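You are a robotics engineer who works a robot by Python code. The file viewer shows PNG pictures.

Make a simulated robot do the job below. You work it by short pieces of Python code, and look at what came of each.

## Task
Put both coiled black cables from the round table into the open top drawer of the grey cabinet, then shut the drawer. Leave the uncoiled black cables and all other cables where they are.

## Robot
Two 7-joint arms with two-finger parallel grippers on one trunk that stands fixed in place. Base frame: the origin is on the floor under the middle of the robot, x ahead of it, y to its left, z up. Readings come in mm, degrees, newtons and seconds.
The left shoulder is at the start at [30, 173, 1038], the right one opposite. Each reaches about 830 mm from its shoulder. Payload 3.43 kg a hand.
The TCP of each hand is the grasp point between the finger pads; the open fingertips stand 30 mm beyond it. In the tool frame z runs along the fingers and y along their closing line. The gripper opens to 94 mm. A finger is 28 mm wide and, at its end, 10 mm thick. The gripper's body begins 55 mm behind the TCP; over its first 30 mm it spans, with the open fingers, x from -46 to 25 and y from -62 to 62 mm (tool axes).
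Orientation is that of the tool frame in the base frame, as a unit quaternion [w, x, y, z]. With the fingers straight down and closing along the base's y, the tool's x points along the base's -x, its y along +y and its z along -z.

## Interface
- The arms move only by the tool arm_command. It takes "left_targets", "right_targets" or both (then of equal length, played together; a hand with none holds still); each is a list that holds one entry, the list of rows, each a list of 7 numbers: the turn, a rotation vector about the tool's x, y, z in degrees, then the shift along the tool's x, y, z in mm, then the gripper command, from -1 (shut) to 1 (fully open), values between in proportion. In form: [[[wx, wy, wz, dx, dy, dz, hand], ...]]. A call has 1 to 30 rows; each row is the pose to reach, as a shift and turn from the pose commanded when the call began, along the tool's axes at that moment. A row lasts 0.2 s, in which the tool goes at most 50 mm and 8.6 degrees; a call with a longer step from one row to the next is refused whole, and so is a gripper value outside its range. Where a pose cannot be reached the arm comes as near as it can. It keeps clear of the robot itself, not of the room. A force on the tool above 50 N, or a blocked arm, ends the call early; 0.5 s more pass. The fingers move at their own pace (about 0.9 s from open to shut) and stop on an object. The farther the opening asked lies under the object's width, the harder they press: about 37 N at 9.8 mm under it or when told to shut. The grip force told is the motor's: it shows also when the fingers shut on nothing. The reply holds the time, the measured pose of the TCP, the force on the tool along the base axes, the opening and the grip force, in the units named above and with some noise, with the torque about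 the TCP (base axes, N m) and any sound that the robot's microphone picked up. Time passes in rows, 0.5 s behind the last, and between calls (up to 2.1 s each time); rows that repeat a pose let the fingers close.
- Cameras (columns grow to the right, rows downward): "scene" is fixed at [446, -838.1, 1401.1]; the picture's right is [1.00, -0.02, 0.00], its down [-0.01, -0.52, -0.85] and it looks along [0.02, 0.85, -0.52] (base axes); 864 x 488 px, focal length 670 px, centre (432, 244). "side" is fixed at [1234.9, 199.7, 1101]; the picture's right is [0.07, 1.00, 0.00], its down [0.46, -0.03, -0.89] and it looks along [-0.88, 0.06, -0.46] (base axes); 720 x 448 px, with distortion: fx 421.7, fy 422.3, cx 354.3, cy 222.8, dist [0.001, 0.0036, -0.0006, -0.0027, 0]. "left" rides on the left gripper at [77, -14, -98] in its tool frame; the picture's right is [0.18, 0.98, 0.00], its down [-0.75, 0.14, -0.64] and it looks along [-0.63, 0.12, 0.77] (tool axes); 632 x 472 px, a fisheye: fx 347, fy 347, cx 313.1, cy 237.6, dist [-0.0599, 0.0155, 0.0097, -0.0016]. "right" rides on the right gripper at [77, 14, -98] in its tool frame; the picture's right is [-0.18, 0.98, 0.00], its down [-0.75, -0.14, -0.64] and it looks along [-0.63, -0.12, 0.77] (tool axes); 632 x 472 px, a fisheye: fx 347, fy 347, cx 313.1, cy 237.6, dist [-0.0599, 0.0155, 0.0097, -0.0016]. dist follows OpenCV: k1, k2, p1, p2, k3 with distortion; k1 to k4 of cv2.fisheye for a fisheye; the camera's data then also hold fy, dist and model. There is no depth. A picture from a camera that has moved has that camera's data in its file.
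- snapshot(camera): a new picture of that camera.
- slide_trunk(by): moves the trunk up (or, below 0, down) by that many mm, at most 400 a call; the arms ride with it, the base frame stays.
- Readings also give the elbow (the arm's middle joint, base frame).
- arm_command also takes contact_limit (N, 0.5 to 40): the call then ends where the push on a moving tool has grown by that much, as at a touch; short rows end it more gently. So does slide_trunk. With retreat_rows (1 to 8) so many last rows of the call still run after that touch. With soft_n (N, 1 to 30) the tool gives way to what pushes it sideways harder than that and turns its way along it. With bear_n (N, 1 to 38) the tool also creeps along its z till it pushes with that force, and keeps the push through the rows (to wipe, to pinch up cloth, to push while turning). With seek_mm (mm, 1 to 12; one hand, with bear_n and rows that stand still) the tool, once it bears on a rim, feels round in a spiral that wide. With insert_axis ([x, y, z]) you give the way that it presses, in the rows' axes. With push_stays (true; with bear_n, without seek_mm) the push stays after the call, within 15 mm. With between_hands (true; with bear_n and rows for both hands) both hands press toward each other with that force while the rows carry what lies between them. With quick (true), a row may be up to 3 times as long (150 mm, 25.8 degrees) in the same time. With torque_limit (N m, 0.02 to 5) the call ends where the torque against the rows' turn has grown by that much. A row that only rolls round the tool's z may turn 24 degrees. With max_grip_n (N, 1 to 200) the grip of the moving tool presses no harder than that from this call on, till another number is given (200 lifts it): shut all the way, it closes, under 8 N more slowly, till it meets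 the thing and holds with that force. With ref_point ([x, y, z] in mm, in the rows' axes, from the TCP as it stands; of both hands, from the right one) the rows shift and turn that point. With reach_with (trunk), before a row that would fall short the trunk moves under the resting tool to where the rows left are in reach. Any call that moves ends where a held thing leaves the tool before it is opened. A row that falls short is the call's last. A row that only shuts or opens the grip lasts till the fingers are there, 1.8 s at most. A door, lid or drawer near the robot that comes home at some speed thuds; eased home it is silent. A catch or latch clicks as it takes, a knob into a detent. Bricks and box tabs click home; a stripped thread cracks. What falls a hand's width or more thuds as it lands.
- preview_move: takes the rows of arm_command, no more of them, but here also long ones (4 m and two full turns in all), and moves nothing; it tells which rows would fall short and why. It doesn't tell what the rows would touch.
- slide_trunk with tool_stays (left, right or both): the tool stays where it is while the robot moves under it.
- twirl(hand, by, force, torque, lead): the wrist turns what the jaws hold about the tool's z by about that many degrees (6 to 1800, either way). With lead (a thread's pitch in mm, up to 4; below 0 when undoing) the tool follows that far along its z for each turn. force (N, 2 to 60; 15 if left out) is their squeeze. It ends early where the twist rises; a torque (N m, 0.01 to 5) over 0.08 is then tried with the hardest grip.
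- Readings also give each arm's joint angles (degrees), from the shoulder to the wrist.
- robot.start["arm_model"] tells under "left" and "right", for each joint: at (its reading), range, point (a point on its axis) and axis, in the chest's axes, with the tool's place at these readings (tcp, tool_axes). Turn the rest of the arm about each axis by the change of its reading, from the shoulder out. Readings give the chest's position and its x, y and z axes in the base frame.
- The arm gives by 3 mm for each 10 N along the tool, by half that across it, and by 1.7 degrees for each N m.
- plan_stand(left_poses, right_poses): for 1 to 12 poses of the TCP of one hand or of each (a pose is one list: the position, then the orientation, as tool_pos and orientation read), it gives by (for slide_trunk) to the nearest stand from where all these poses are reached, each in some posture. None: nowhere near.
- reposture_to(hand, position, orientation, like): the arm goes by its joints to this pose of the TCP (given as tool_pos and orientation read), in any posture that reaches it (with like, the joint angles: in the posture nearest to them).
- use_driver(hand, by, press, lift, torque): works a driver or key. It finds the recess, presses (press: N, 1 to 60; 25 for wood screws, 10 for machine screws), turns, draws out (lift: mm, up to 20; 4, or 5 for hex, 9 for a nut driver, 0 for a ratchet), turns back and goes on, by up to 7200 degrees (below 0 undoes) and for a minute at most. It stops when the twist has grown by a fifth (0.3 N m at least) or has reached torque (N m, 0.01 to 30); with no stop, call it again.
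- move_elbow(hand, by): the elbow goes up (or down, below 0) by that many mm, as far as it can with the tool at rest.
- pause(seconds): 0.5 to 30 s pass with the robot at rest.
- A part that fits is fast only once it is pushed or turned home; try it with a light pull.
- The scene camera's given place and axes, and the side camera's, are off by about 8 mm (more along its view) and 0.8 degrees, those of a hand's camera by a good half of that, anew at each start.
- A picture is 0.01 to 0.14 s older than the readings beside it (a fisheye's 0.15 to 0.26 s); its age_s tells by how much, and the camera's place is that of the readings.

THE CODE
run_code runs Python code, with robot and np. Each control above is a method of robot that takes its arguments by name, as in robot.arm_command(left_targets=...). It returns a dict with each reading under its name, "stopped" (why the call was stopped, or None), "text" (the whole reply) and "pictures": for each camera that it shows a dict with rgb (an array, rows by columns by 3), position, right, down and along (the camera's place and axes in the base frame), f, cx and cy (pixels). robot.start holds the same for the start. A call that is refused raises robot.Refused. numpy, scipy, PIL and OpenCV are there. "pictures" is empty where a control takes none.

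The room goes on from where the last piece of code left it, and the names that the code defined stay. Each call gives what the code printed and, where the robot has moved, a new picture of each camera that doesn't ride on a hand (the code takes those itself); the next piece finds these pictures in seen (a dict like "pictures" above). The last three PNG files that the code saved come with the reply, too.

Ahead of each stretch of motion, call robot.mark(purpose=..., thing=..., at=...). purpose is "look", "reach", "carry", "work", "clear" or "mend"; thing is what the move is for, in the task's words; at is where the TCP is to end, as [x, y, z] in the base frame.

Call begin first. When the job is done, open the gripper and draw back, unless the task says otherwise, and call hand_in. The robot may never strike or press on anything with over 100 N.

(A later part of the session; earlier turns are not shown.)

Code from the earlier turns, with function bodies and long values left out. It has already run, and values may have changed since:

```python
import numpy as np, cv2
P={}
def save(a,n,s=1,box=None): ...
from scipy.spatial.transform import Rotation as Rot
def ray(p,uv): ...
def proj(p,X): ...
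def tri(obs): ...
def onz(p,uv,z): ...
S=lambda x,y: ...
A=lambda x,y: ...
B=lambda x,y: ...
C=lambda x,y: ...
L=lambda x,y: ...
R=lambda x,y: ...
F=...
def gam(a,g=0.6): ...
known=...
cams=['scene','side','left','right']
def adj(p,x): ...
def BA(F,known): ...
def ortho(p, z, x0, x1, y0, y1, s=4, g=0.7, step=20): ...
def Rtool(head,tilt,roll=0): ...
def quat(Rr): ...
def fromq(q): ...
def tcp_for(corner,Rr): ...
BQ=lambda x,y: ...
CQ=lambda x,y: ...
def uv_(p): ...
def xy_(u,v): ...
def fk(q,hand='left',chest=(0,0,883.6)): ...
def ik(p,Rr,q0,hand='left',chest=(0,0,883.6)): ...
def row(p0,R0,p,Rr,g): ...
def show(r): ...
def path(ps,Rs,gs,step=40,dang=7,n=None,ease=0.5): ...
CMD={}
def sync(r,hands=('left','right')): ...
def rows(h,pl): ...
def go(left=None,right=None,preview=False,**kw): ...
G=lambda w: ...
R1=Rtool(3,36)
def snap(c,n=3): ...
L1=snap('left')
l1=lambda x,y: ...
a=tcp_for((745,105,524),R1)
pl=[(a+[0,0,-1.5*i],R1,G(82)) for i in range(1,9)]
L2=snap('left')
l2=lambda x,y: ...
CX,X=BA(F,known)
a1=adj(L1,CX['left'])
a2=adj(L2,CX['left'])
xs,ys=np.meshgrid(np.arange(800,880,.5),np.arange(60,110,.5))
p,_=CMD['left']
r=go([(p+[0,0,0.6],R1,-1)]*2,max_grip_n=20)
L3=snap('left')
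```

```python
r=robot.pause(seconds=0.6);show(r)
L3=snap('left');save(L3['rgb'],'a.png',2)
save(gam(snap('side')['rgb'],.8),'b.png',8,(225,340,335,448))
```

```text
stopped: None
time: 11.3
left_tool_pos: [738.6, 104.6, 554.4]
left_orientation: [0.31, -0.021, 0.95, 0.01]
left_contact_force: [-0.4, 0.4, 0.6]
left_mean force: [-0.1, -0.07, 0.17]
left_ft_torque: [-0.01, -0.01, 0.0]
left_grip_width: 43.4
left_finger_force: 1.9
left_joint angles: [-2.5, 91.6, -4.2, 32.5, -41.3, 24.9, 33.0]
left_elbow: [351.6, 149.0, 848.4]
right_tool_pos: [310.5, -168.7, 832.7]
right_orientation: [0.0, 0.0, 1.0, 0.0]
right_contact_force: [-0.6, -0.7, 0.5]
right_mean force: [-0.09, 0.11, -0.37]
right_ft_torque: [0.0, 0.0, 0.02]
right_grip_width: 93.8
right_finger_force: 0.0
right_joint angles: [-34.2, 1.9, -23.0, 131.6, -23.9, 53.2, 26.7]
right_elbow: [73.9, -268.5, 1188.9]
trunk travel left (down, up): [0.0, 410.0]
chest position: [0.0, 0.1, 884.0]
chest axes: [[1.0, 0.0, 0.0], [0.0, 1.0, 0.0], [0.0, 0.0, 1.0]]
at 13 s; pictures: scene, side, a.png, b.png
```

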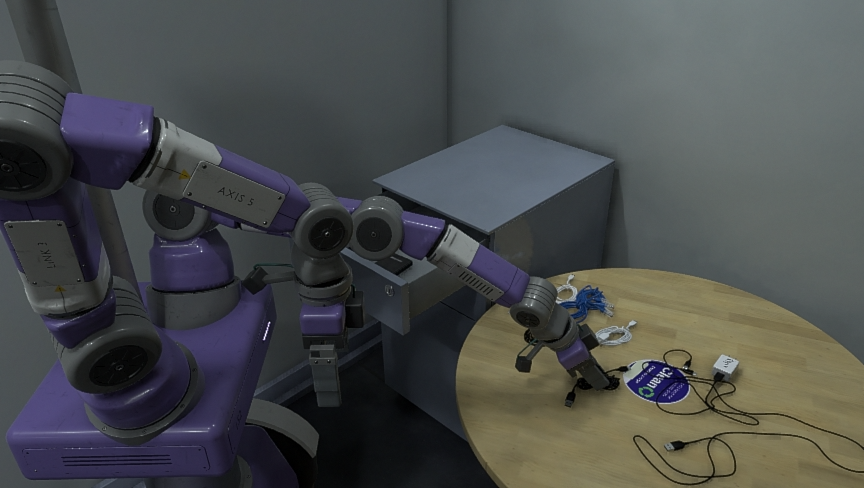

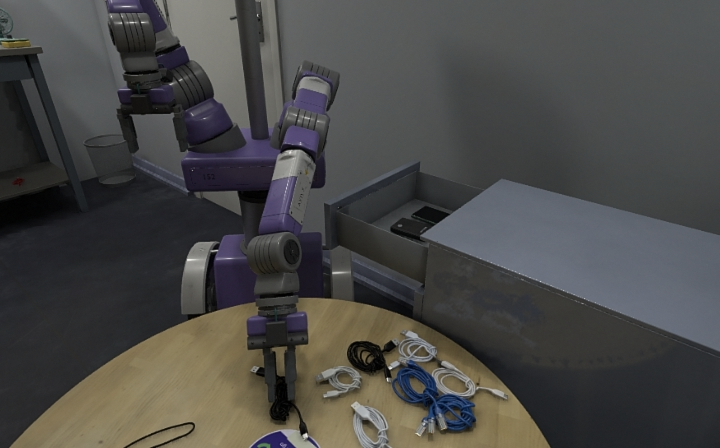

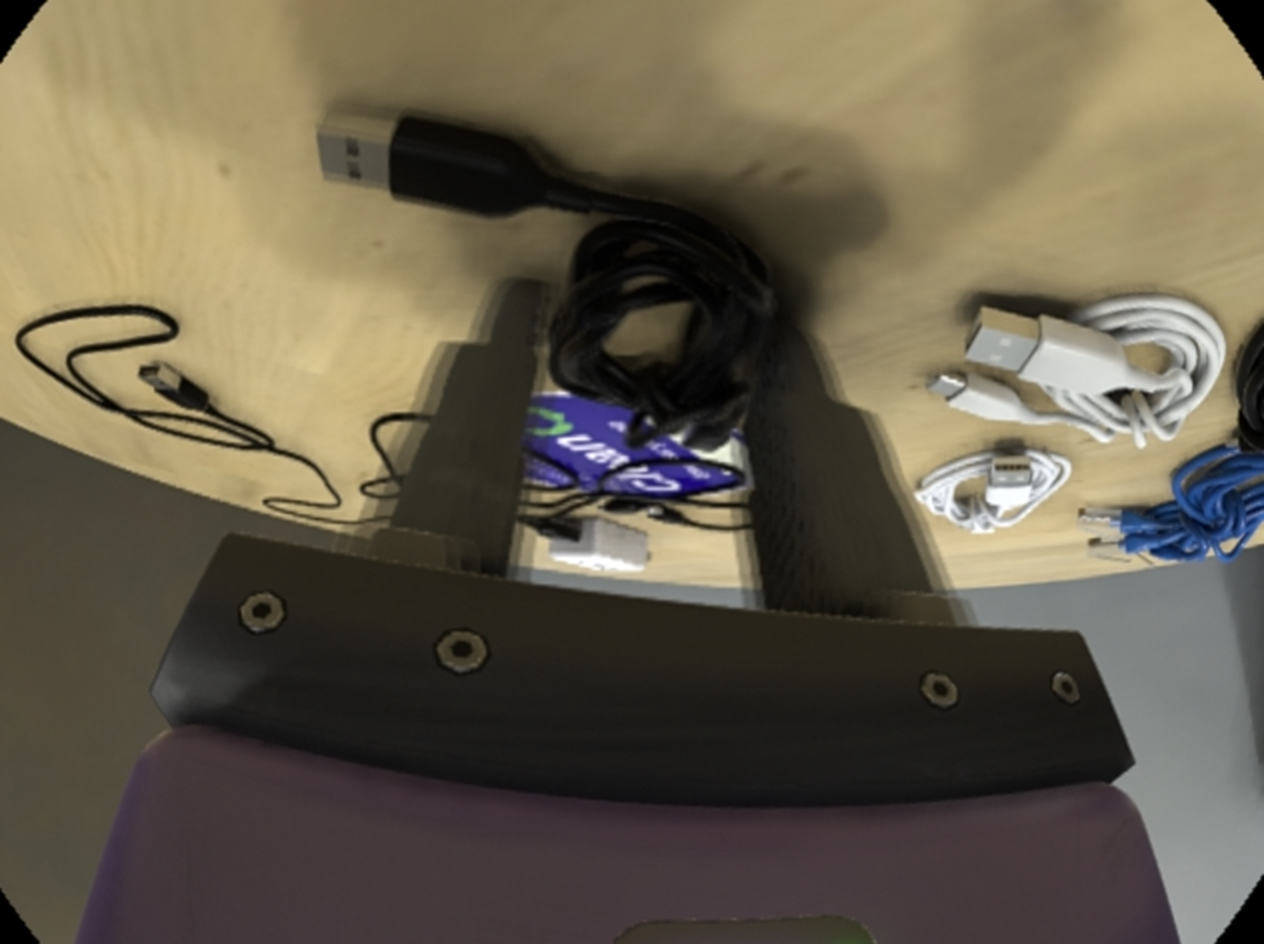

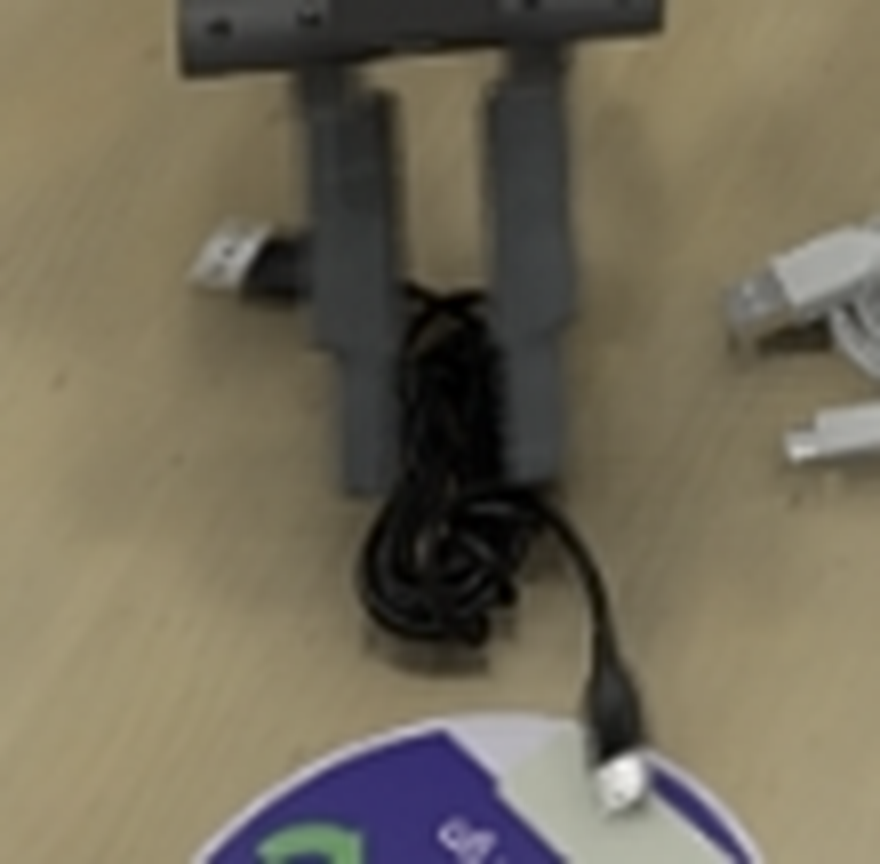

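```python
L3=snap('left',1);save(L3['rgb'],'c.png',1.5)
Rp1=Rtool(5,36)
place1=tcp_for(list(xy_(205,90))+[602],Rp1)
robot.mark(purpose='carry',thing='first coiled black cable',at=[float(x) for x in place1.round()])
p,_=CMD['left']
pl=path([p,p+[-3,0,50],p+[-45,25,125]],[(0,R1),(1,R1)],[(0,-1),(1,-1)],step=30)
r=go(pl)
L4=snap('left',1);save(L4['rgb'],'a.png',2)
S4=snap('scene',1);D4=snap('side',1)
save(gam(S4['rgb'],.8),'b.png',5,(500,240,680,420))
```

```text
stopped: None
time: 15.1
left_tool_pos: [694.5, 129.4, 678.6]
left_orientation: [0.313, -0.022, 0.95, 0.007]
left_contact_force: [-1.2, -0.2, 0.2]
left_ft_torque: [0.0, 0.01, 0.0]
left_grip_width: 12.0
left_finger_force: 17.8
left_joint angles: [-11.1, 62.6, -13.6, 70.9, -42.4, 16.1, 42.5]
left_elbow: [329.3, 167.4, 1011.2]
right_tool_pos: [310.5, -168.7, 832.7]
right_orientation: [0.0, 0.0, 1.0, 0.0]
right_contact_force: [-0.3, -1.4, 0.4]
right_ft_torque: [-0.02, 0.01, 0.01]
right_grip_width: 93.8
right_finger_force: 0.0
right_joint angles: [-34.2, 1.9, -23.0, 131.6, -23.9, 53.2, 26.7]
right_elbow: [73.9, -268.5, 1188.9]
left joints allow a turn about the tool's z of: [230.0, -210.0]
trunk travel left (down, up): [0.0, 410.0]
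chest position: [-0.1, 0.1, 884.0]
chest axes: [[1.0, 0.0, 0.0001], [0.0, 1.0, 0.0], [-0.0001, 0.0, 1.0]]
at 15 s; pictures: scene, side, c.png, a.png, b.png
```

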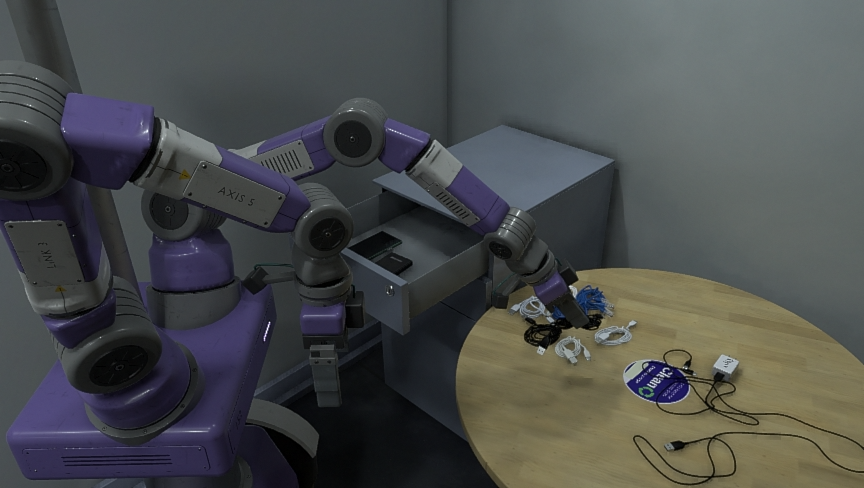

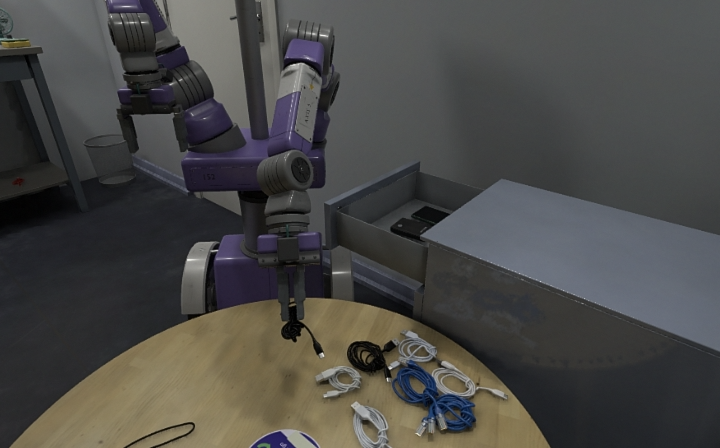

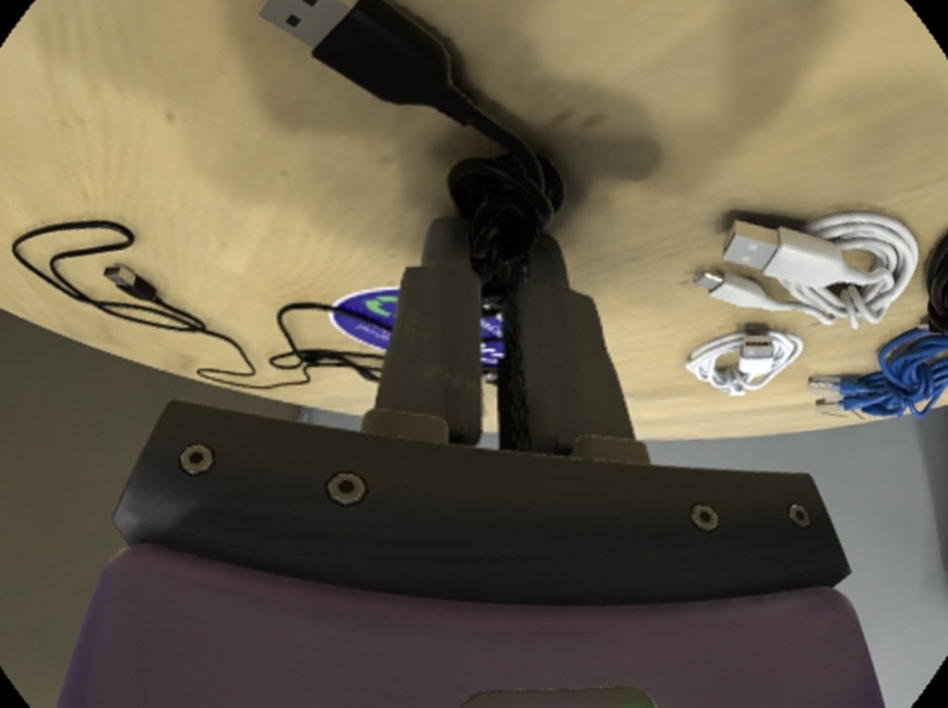

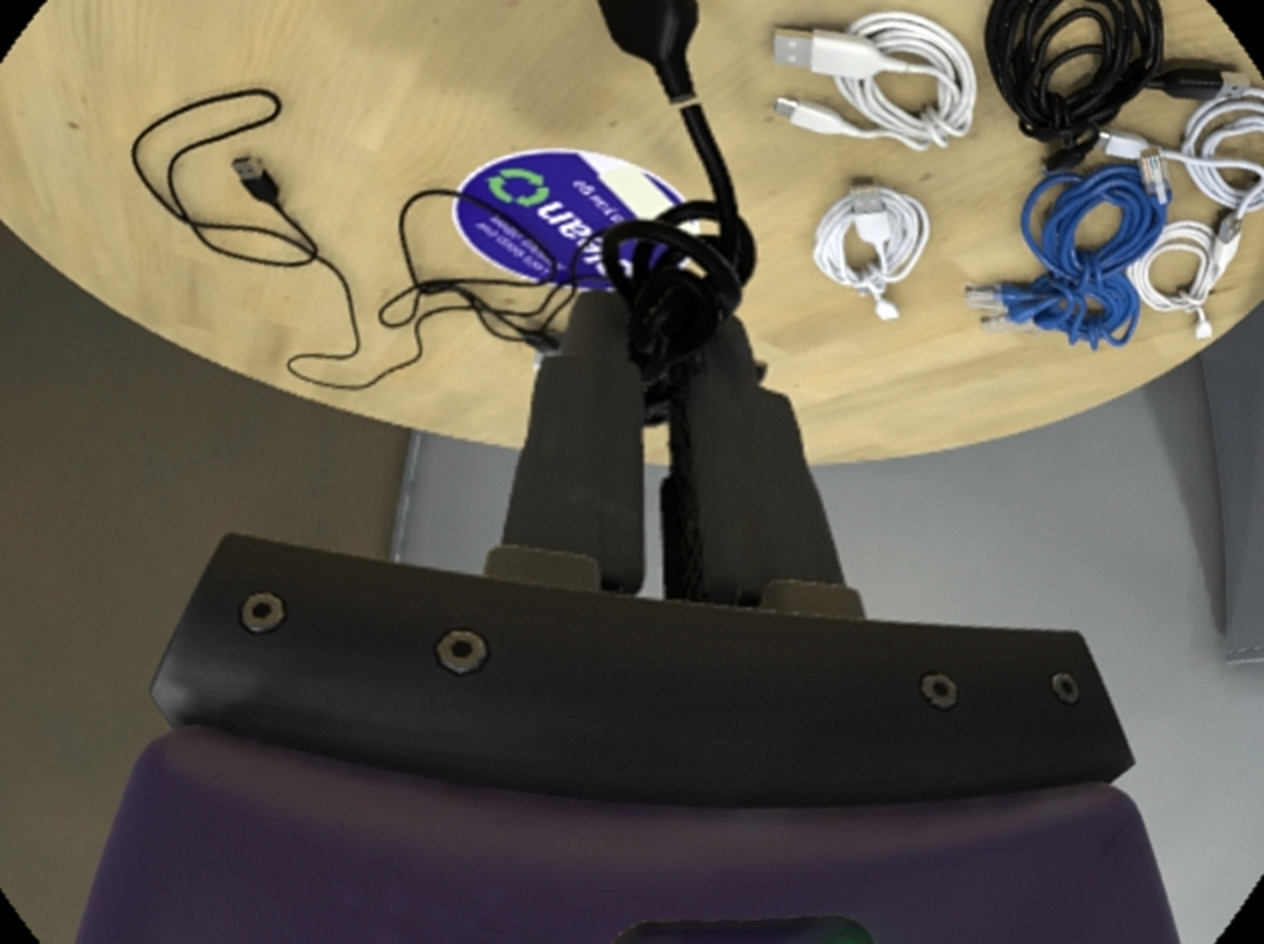

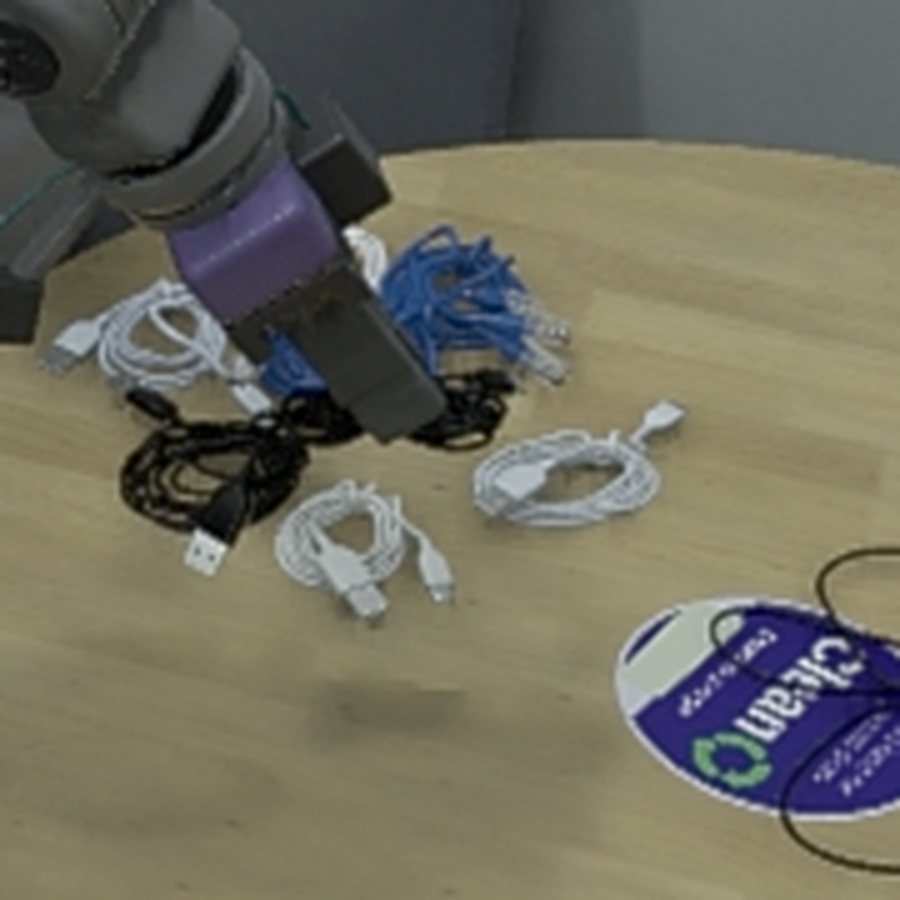

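```python
Q={c:adj(P[c],CX[c]) for c in cams}
pt=np.array(r['left_tool_pos']);Rt=fromq(r['left_orientation']);cor=pt+Rt.apply([14,0,30]);print('corner',cor.round())
mini=tri([(Q['scene'],(500+520/5,240+382/5)),(Q['side'],(322,356))]);print('mini',mini,mini[0]-cor)
usbneck=tri([(Q['scene'],(500+245/5,240+478/5)),(adj(L4,CX['left']),(668/2,62/2))]);print('usb neck',usbneck,usbneck[0]-cor)
for z in (590,600,610,620): print(onz(Q['scene'],(500+200/5,240+572/5),z)-cor)
# geometric model: hand points against boxes in drawer frame
def boxpts(x,y,z,n=5):
    return np.array(np.meshgrid(np.linspace(*x,n),np.linspace(*y,n),np.linspace(*z,n))).reshape(3,-1).T
def handpts(w):
    h=w/2
    d={'tip':np.vstack([boxpts((-14,14),(s*h,s*(h+10)),(0,30)) for s in(1,-1)]),
       'finger':np.vstack([boxpts((-15,15),(s*h,s*(h+16)),(-60,5)) for s in(1,-1)]),
       'body':boxpts((-25,25),(-54,54),(-115,-55),9),'box':boxpts((-46,-20),(-20,20),(-115,-65)),
       'cam':np.vstack([np.array([85,-14,-106])+Rot.from_euler('y',-39,degrees=True).apply(boxpts((-13,13),(-22,22),(-13,13))),boxpts((25,85),(-22,5),(-130,-108))]),
       'wrist':np.array([[rr*np.cos(a),rr*np.sin(a),z] for z,rr in[(-120,36),(-150,38),(-180,48),(-205,55),(-235,50)] for a in np.arange(0,6.28,.3)])}
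    return d
def boxes(open_=0):
    return {'front':((0+open_,18+open_),(0,362),(585,702)),'sideN':((16+open_,480),(14,19),(590,682)),'sideF':((16+open_,480),(342,347),(590,682)),
    'top':((247,735),(0,362),(699,710)),'cabN':((264,735),(0,14),(0,708)),'cabF':((264,735),(348,362),(0,708)),'lower':((247,735),(0,362),(0,582)),'bank':((75+open_,180+open_),(138,210),(597,613)),'phone':((75+open_,226+open_),(236,305),(597,607))}
def clear(p,Rr,w,extra=None,bx=None,skip=()):
    hp={k:p+Rr.apply(v) for k,v in handpts(w).items() if k not in skip}
    if extra is not None: hp['load']=extra
    out=[]
    for k,W in hp.items():
        U=np.column_stack([uv_(W),W[:,2]])
        for b,lim in (bx or boxes()).items():
            lim=np.array(lim);d=np.linalg.norm(np.maximum(np.maximum(lim[:,0]-U,U-lim[:,1]),0),axis=1).min()
            out.append((round(float(d)),k,b))
    return sorted(out)[:3]
load=np.array([mini[0]-cor,[50,0,0],[50,15,0],[-35,0,0],[-45,-5,-15],[-65,-25,-55]])
def ld(p,Rr,h): return p+Rr.apply([14,0,30])+Rot.from_euler('z',h-3,degrees=True).apply(load)
Rp1=Rtool(3,30)
place1=tcp_for(list(xy_(205,88))+[603],Rp1)
over=tcp_for(list(xy_(140,105))+[800],Rp1)
mid=tcp_for(list(xy_(150,95))+[650],Rp1)
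p,_=CMD['left']
pl=path([p,(630,160,830),over+[0,0,15],mid,place1],[(0,R1),(.6,Rtool(3,24)),(.8,Rtool(3,24)),(1,Rp1)],[(0,-1),(1,-1)],step=42)
for pp,RR,g in pl:
    c=pp+RR.apply([14,0,30]);print(uv_(c).round(),c[2].round(),clear(pp,RR,12,ld(pp,RR,3)))
print(clear(place1,Rp1,70))
go(pl,preview=True)
```

```text
corner [701. 130. 646.]
mini (array([761.2, 173.3, 625.8]), [1.1, 1.1]) [ 60.13216497  43.6119806  -20.35341947]
usb neck (array([648.6, 117. , 627.2]), [0.7, 0.7]) [-52.46783503 -12.6880194  -18.95341947]
[-67.16783503 -19.4880194  -56.15341947]
[-69.46783503 -31.0880194  -46.15341947]
[-71.86783503 -42.7880194  -36.15341947]
[-74.16783503 -54.3880194  -26.15341947]
[ 181. -257.] 657.0 [(159, 'cam', 'front'), (166, 'cam', 'sideN'), (188, 'wrist', 'front')]
[ 179. -250.] 670.0 [(155, 'cam', 'front'), (164, 'cam', 'sideN'), (188, 'body', 'top')]
[ 176. -242.] 685.0 [(151, 'cam', 'front'), (162, 'cam', 'sideN'), (185, 'body', 'top')]
[ 174. -232.] 701.0 [(148, 'cam', 'front'), (161, 'cam', 'sideN'), (181, 'body', 'top')]
[ 170. -218.] 719.0 [(146, 'cam', 'front'), (162, 'cam', 'sideN'), (179, 'body', 'top')]
[ 166. -201.] 738.0 [(148, 'cam', 'front'), (165, 'cam', 'sideN'), (177, 'body', 'top')]
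[ 162. -179.] 758.0 [(152, 'cam', 'front'), (165, 'load', 'sideN'), (170, 'load', 'front')]
[ 158. -151.] 776.0 [(142, 'load', 'sideN'), (145, 'load', 'front'), (159, 'cam', 'front')]
[ 154. -118.] 791.0 [(116, 'load', 'sideN'), (120, 'load', 'front'), (145, 'load', 'top')]
[150. -80.] 801.0 [(92, 'load', 'sideN'), (97, 'load', 'front'), (119, 'load', 'top')]
[147. -40.] 806.0 [(74, 'load', 'sideN'), (83, 'load', 'front'), (96, 'load', 'top')]
[144.   1.] 806.0 [(70, 'load', 'sideN'), (80, 'load', 'front'), (82, 'load', 'top')]
[142.  41.] 802.0 [(75, 'load', 'front'), (78, 'load', 'top'), (82, 'load', 'sideN')]
[141.  76.] 788.0 [(66, 'load', 'top'), (67, 'load', 'front'), (92, 'load', 'cabN')]
[141.  99.] 760.0 [(44, 'load', 'top'), (60, 'load', 'front'), (89, 'load', 'sideN')]
[143. 102.] 727.0 [(31, 'load', 'top'), (60, 'load', 'bank'), (61, 'load', 'front')]
[147. 100.] 698.0 [(32, 'load', 'bank'), (34, 'load', 'top'), (48, 'load', 'sideN')]
[155.  97.] 673.0 [(13, 'load', 'bank'), (43, 'load', 'sideN'), (50, 'load', 'top')]
[164.  95.] 653.0 [(14, 'load', 'bank'), (37, 'cam', 'front'), (41, 'load', 'sideN')]
[174.  93.] 636.0 [(18, 'load', 'bank'), (30, 'cam', 'front'), (34, 'load', 'lower')]
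[185.  91.] 623.0 [(18, 'load', 'bank'), (21, 'load', 'lower'), (31, 'body', 'top')]
[195.  90.] 612.0 [(10, 'load', 'lower'), (20, 'load', 'bank'), (22, 'body', 'top')]
[205.  88.] 603.0 [(1, 'load', 'lower'), (12, 'body', 'top'), (23, 'load', 'bank')]
[(12, 'body', 'top'), (19, 'tip', 'sideN'), (23, 'finger', 'sideN')]
every row is in reach
at 15 s; pictures: scene, side
```

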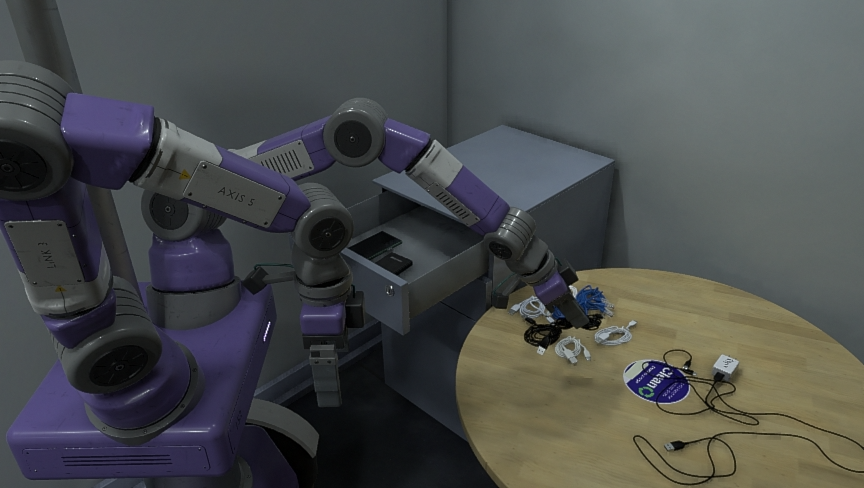

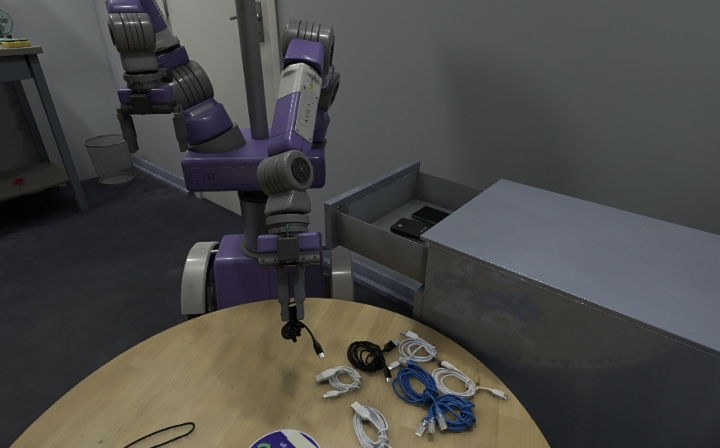

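```python
Rp1=Rtool(14,34);Rm=Rtool(14,25)
place1=tcp_for(list(xy_(205,85))+[605],Rp1)
over=tcp_for(list(xy_(140,105))+[800],Rm)
mid=tcp_for(list(xy_(160,92))+[660],Rm)
p,_=CMD['left']
pl=path([p,(630,160,825),over+[0,0,10],mid],[(0,R1),(.7,Rm),(1,Rm)],[(0,-1),(1,-1)],step=42)
worst=[]
for pp,RR,g in pl:
    c=pp+RR.apply([14,0,30]);cl=clear(pp,RR,12,ld(pp,RR,14));worst.append(cl[0][0]);print(uv_(c).round(),c[2].round(),cl)
print(clear(place1,Rp1,70))
if min(worst[:-3])>20:
    robot.mark(purpose='carry',thing='first coiled black cable',at=[float(x) for x in place1.round()])
    r=go(pl)
    L5=snap('left',1);save(L5['rgb'],'a.png',2)
    save(gam(snap('side',1)['rgb'],.7),'b.png',4,(310,100,570,300))
    save(gam(snap('scene',1)['rgb'],.7),'c.png',4,(290,130,540,340))
```

```text
[ 181. -257.] 658.0 [(159, 'cam', 'front'), (167, 'cam', 'sideN'), (188, 'wrist', 'front')]
[ 179. -250.] 671.0 [(155, 'cam', 'front'), (165, 'cam', 'sideN'), (188, 'body', 'top')]
[ 176. -240.] 686.0 [(151, 'cam', 'front'), (163, 'cam', 'sideN'), (184, 'body', 'top')]
[ 173. -228.] 704.0 [(148, 'cam', 'front'), (163, 'cam', 'sideN'), (181, 'body', 'top')]
[ 169. -211.] 724.0 [(147, 'cam', 'front'), (165, 'cam', 'sideN'), (178, 'body', 'top')]
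[ 165. -190.] 745.0 [(149, 'cam', 'front'), (169, 'cam', 'sideN'), (177, 'body', 'top')]
[ 160. -162.] 766.0 [(153, 'cam', 'front'), (162, 'load', 'sideN'), (164, 'load', 'front')]
[ 156. -128.] 783.0 [(134, 'load', 'front'), (134, 'load', 'sideN'), (137, 'load', 'top')]
[152. -89.] 795.0 [(105, 'load', 'sideN'), (106, 'load', 'front'), (110, 'load', 'top')]
[149. -49.] 801.0 [(79, 'load', 'sideN'), (83, 'load', 'front'), (88, 'load', 'top')]
[147.  -8.] 801.0 [(64, 'load', 'sideN'), (75, 'load', 'front'), (75, 'load', 'top')]
[146.  29.] 793.0 [(62, 'load', 'sideN'), (68, 'load', 'top'), (70, 'load', 'front')]
[146.  59.] 776.0 [(52, 'load', 'top'), (63, 'load', 'front'), (68, 'load', 'sideN')]
[149.  78.] 752.0 [(32, 'load', 'top'), (63, 'load', 'front'), (76, 'load', 'sideN')]
[151.  88.] 728.0 [(21, 'load', 'top'), (61, 'load', 'sideN'), (66, 'load', 'front')]
[154.  92.] 707.0 [(23, 'load', 'top'), (49, 'load', 'bank'), (51, 'load', 'sideN')]
[156.  93.] 689.0 [(35, 'load', 'top'), (36, 'load', 'bank'), (46, 'load', 'sideN')]
[158.  93.] 674.0 [(30, 'load', 'bank'), (46, 'load', 'sideN'), (47, 'load', 'top')]
[160.  92.] 660.0 [(30, 'load', 'bank'), (41, 'cam', 'front'), (45, 'load', 'sideN')]
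[(15, 'tip', 'sideN'), (17, 'finger', 'sideN'), (27, 'body', 'top')]
stopped: None
time: 19.5
left_tool_pos: [432.3, 365.2, 693.4]
left_orientation: [0.218, -0.114, 0.969, 0.029]
left_contact_force: [0.5, -0.8, -0.6]
left_ft_torque: [-0.04, 0.01, -0.07]
left_grip_width: 11.1
left_finger_force: 17.4
left_joint angles: [4.4, 25.9, -26.6, 122.6, -40.7, -0.2, 24.7]
left_elbow: [197.9, 294.6, 1130.2]
right_tool_pos: [310.5, -168.7, 832.7]
right_orientation: [0.0, 0.0, 1.0, 0.0]
right_contact_force: [0.5, 0.2, 0.2]
right_ft_torque: [0.01, -0.01, 0.01]
right_grip_width: 93.8
right_finger_force: 0.0
right_joint angles: [-34.2, 1.9, -23.0, 131.6, -23.9, 53.2, 26.7]
right_elbow: [72.1, -273.6, 1186.3]
left joints allow a turn about the tool's z of: [320.0, -350.0]
trunk travel left (down, up): [0.0, 410.0]
chest position: [0.0, 0.1, 884.0]
chest axes: [[1.0, 0.0, 0.0001], [0.0, 1.0, 0.0001], [-0.0001, -0.0001, 1.0]]
at 20 s; pictures: scene, side, a.png, b.png, c.png
```

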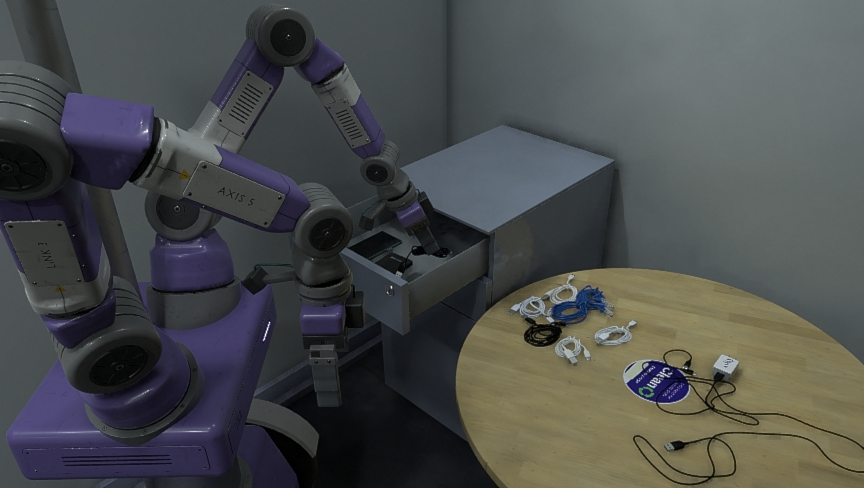

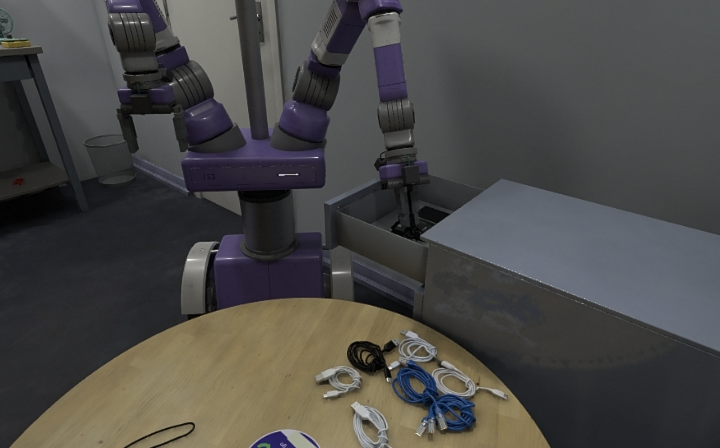

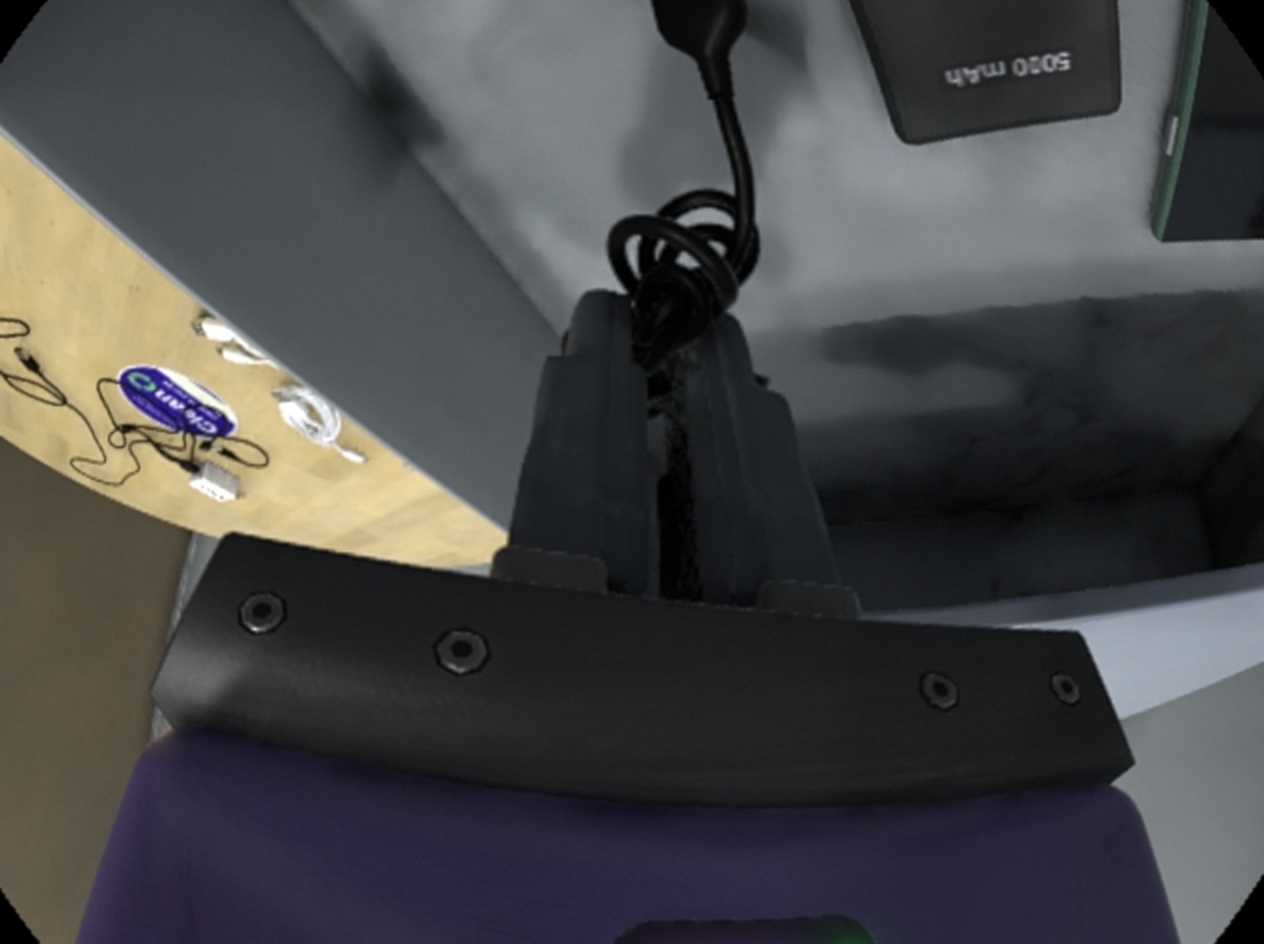

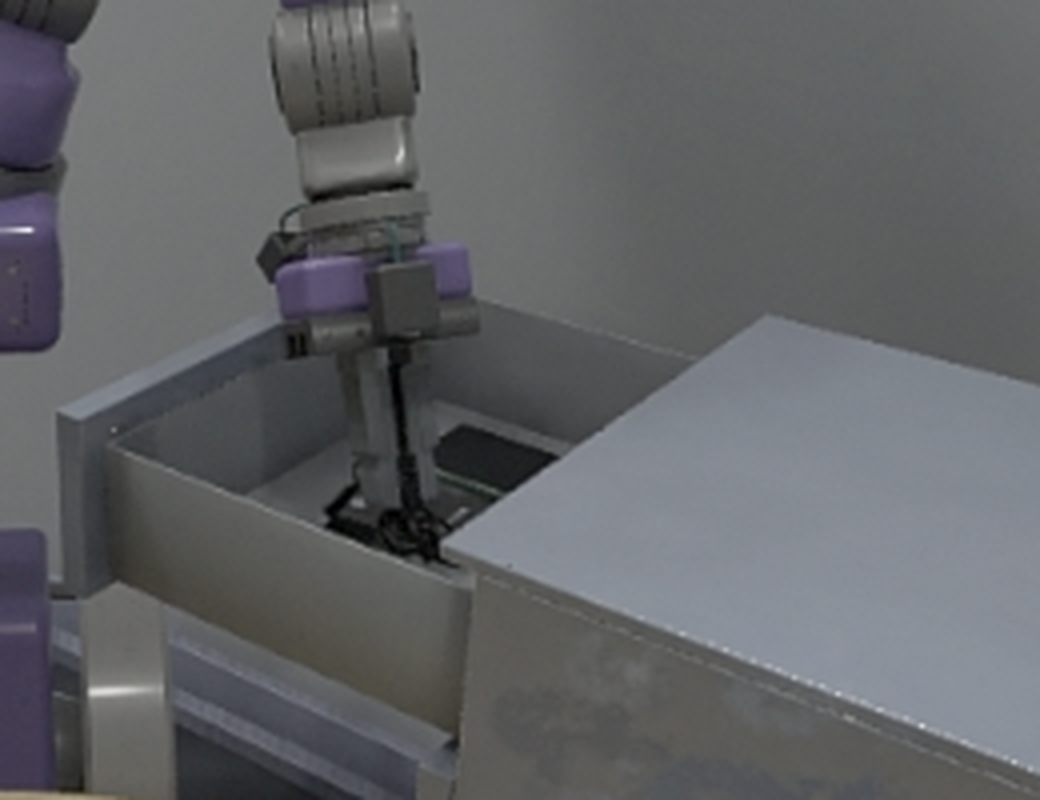

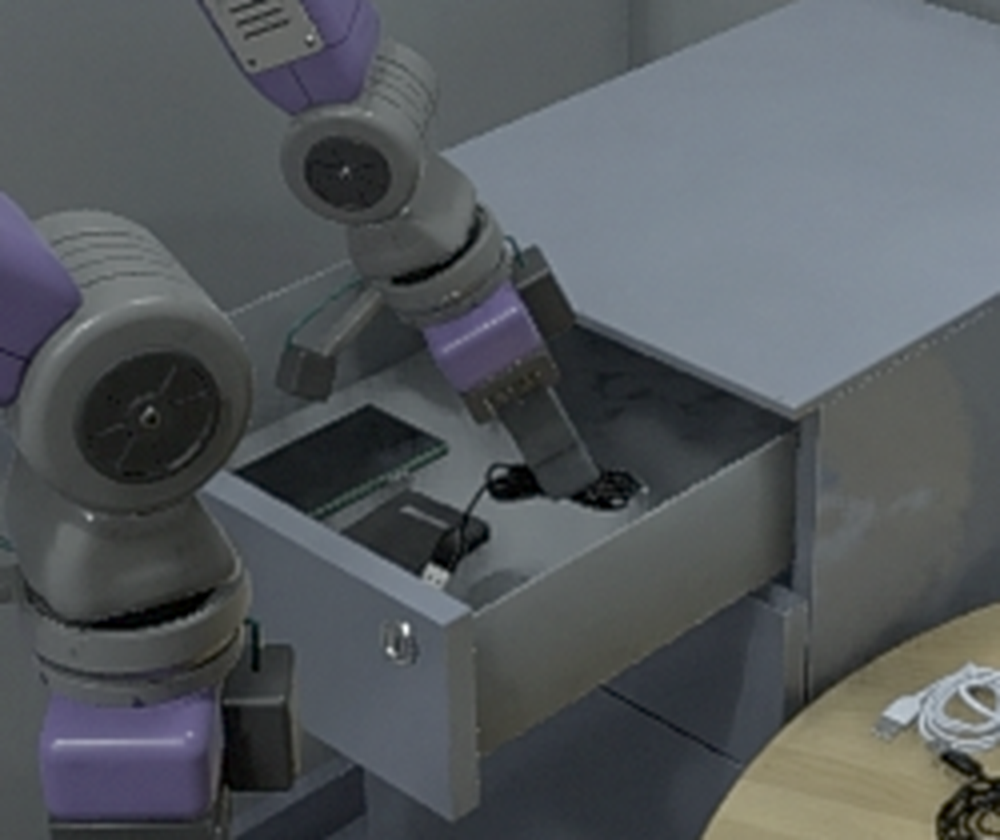

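```python
Rp1=Rtool(16,35)
place1=tcp_for(list(xy_(215,90))+[603],Rp1)
robot.mark(purpose='carry',thing='first coiled black cable',at=[float(x) for x in place1.round()])
p,Rr=CMD['left']
pl=path([p,place1+[0,0,8]],[(0,Rr),(1,Rp1)],[(0,-1),(1,-1)],step=20)
print([clear(pp,RR,12)[0] for pp,RR,g in pl],clear(place1,Rp1,72))
go(pl,preview=True)
r=go(pl)
if not r['stopped']:
    r=go([(place1+[0,0,z],Rp1,-1) for z in (5,2.5,0)],contact_limit=4)
    robot.mark(purpose='clear',thing='first coiled black cable',at=[float(x) for x in tcp_for(list(xy_(180,90))+[690],Rp1).round()])
    r=go([(*CMD['left'],G(72))],max_grip_n=200)
L6=snap('left',1);save(L6['rgb'],'a.png',2)
save(gam(snap('scene',1)['rgb'],.7),'c.png',4,(290,130,540,340))
```

```text
[(37, 'cam', 'front'), (30, 'cam', 'front'), (26, 'cam', 'front'), (31, 'body', 'top'), (24, 'body', 'top'), (20, 'body', 'top')] [(20, 'tip', 'sideN'), (21, 'body', 'top'), (21, 'finger', 'sideN')]
every row is in reach
stopped: None
time: 21.5
left_tool_pos: [467.1, 400.4, 644.3]
left_orientation: [0.301, -0.13, 0.944, 0.042]
left_contact_force: [-0.4, 0.0, -0.5]
left_ft_torque: [-0.04, 0.04, -0.07]
left_grip_width: 10.5
left_finger_force: 18.7
left_joint angles: [3.7, 40.6, -36.2, 117.2, -36.4, -21.8, 25.8]
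left_elbow: [257.4, 287.7, 1084.8]
right_tool_pos: [310.6, -168.7, 832.7]
right_orientation: [0.0, 0.0, 1.0, 0.0]
right_contact_force: [-1.0, 0.0, 0.9]
right_ft_torque: [0.0, 0.02, 0.01]
right_grip_width: 93.8
right_finger_force: 0.1
right_joint angles: [-34.2, 1.9, -23.0, 131.6, -23.9, 53.2, 26.7]
right_elbow: [73.4, -271.7, 1189.8]
left joints allow a turn about the tool's z of: [280.0, -330.0]
trunk travel left (down, up): [0.0, 410.0]
chest position: [0.0, 0.1, 883.9]
chest axes: [[1.0, 0.0, 0.0], [0.0, 1.0, 0.0], [0.0, 0.0, 1.0]]
stopped: None
time: 22.5
left_tool_pos: [466.7, 400.0, 635.2]
left_orientation: [0.301, -0.13, 0.944, 0.042]
left_contact_force: [0.3, 0.3, 0.0]
left_ft_torque: [0.0, 0.0, -0.06]
left_grip_width: 10.5
left_finger_force: 18.5
left_joint angles: [4.0, 42.1, -36.3, 117.0, -35.6, -23.0, 25.4]
left_elbow: [264.6, 286.0, 1077.2]
right_tool_pos: [310.6, -168.7, 832.7]
right_orientation: [0.0, 0.0, 1.0, 0.0]
right_contact_force: [0.1, 0.7, 1.1]
right_ft_torque: [0.01, 0.0, 0.0]
right_grip_width: 93.8
right_finger_force: 0.1
right_joint angles: [-34.2, 1.9, -23.0, 131.6, -23.9, 53.2, 26.7]
right_elbow: [73.4, -271.7, 1189.8]
left joints allow a turn about the tool's z of: [280.0, -330.0]
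trunk travel left (down, up): [0.0, 410.0]
chest position: [0.0, 0.1, 883.9]
chest axes: [[1.0, 0.0, 0.0], [0.0, 1.0, 0.0], [0.0, 0.0, 1.0]]
stopped: None
time: 23.7
left_tool_pos: [467.1, 400.1, 635.6]
left_orientation: [0.301, -0.128, 0.944, 0.041]
left_contact_force: [0.5, 0.1, -0.7]
left_mean force: [0.02, -0.05, 0.11]
left_ft_torque: [0.0, 0.0, 0.0]
left_grip_width: 72.2
left_finger_force: 0.1
left_joint angles: [4.1, 42.0, -36.1, 116.9, -35.9, -22.8, 25.5]
left_elbow: [265.5, 286.2, 1075.6]
right_tool_pos: [310.6, -168.7, 832.7]
right_orientation: [0.0, 0.0, 1.0, 0.0]
right_contact_force: [-0.9, -0.2, 0.3]
right_mean force: [0.1, -0.21, -0.16]
right_ft_torque: [0.02, -0.02, -0.01]
right_grip_width: 93.8
right_finger_force: 0.0
right_joint angles: [-34.2, 1.9, -23.0, 131.6, -23.9, 53.2, 26.7]
right_elbow: [73.4, -271.7, 1189.8]
left joints allow a turn about the tool's z of: [280.0, -330.0]
trunk travel left (down, up): [0.0, 410.0]
chest position: [0.0, 0.1, 883.9]
chest axes: [[1.0, 0.0, 0.0], [0.0, 1.0, 0.0], [0.0, 0.0, 1.0]]
at 24 s; pictures: scene, side, a.png, c.png
```

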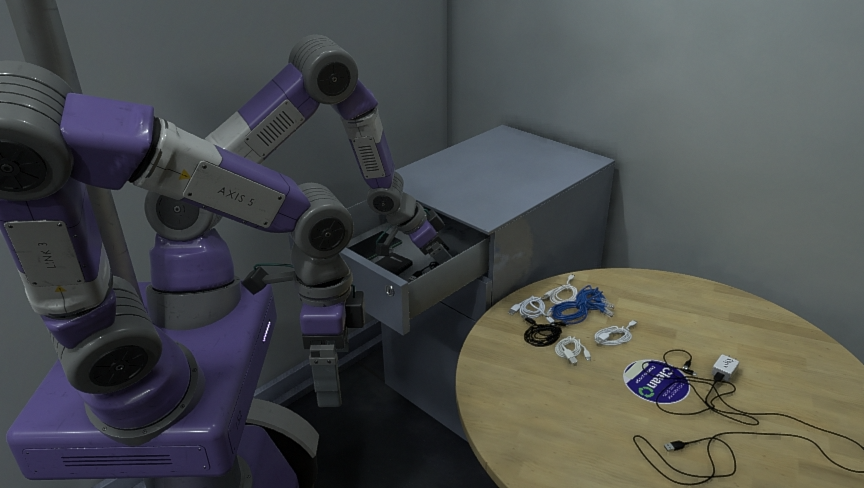

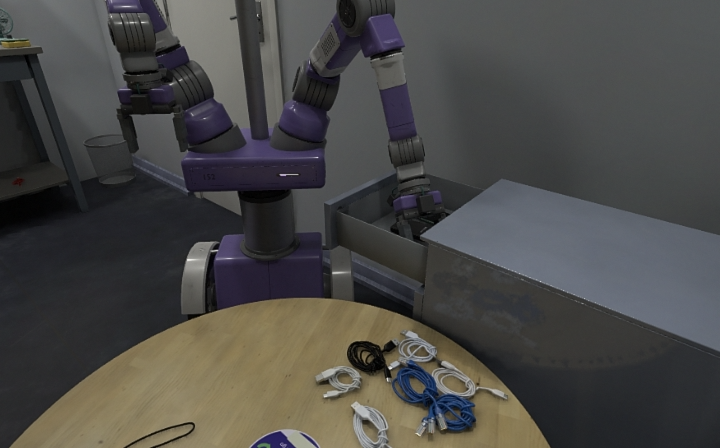

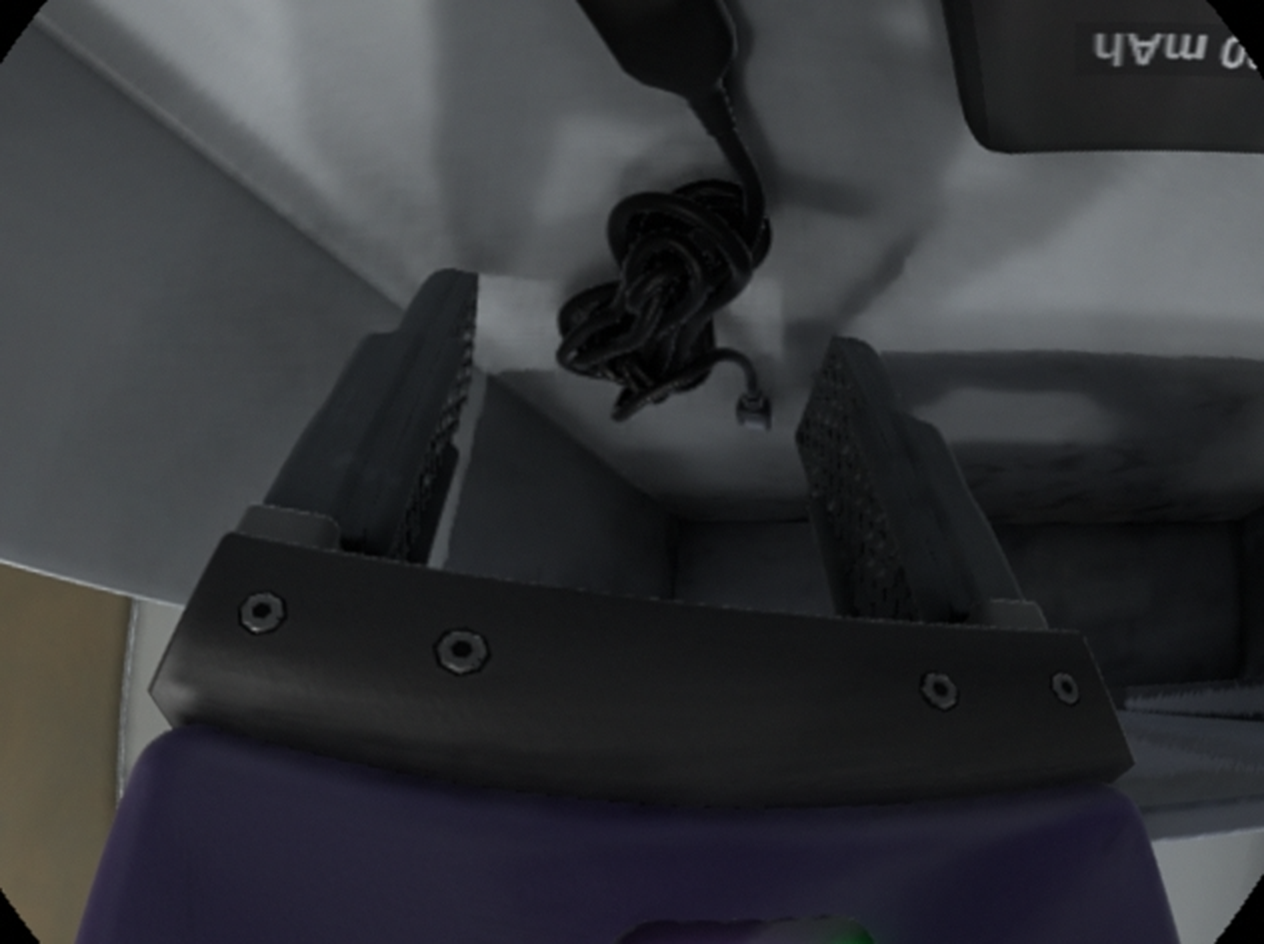

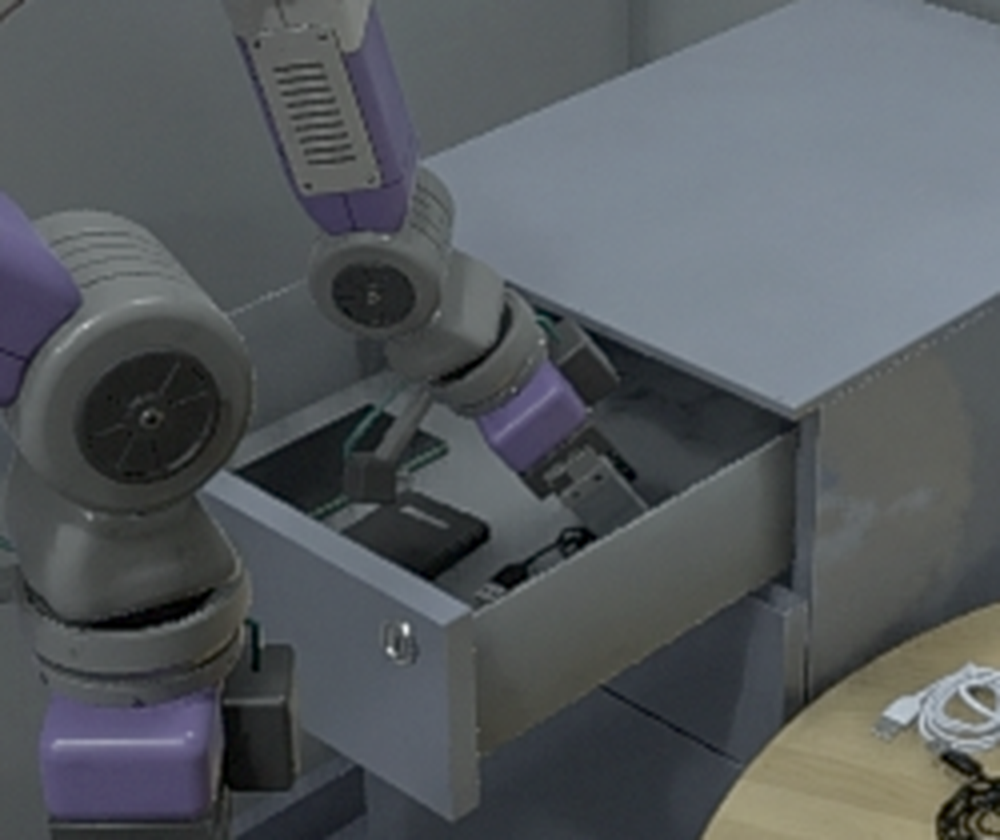

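```python
save(ortho(adj(L4,CX['left']),524,610,750,190,340,6,g=.7,step=10),'a.png')
D=snap('side',5);D=adj(D,CX['side'])
save(ortho(D,524,610,750,190,340,6,g=.7,step=10),'b.png')
save(gam(snap('left',1)['rgb'],.7),'c.png',1.5)
```

```text
at 24 s; pictures: a.png, b.png, c.png
```

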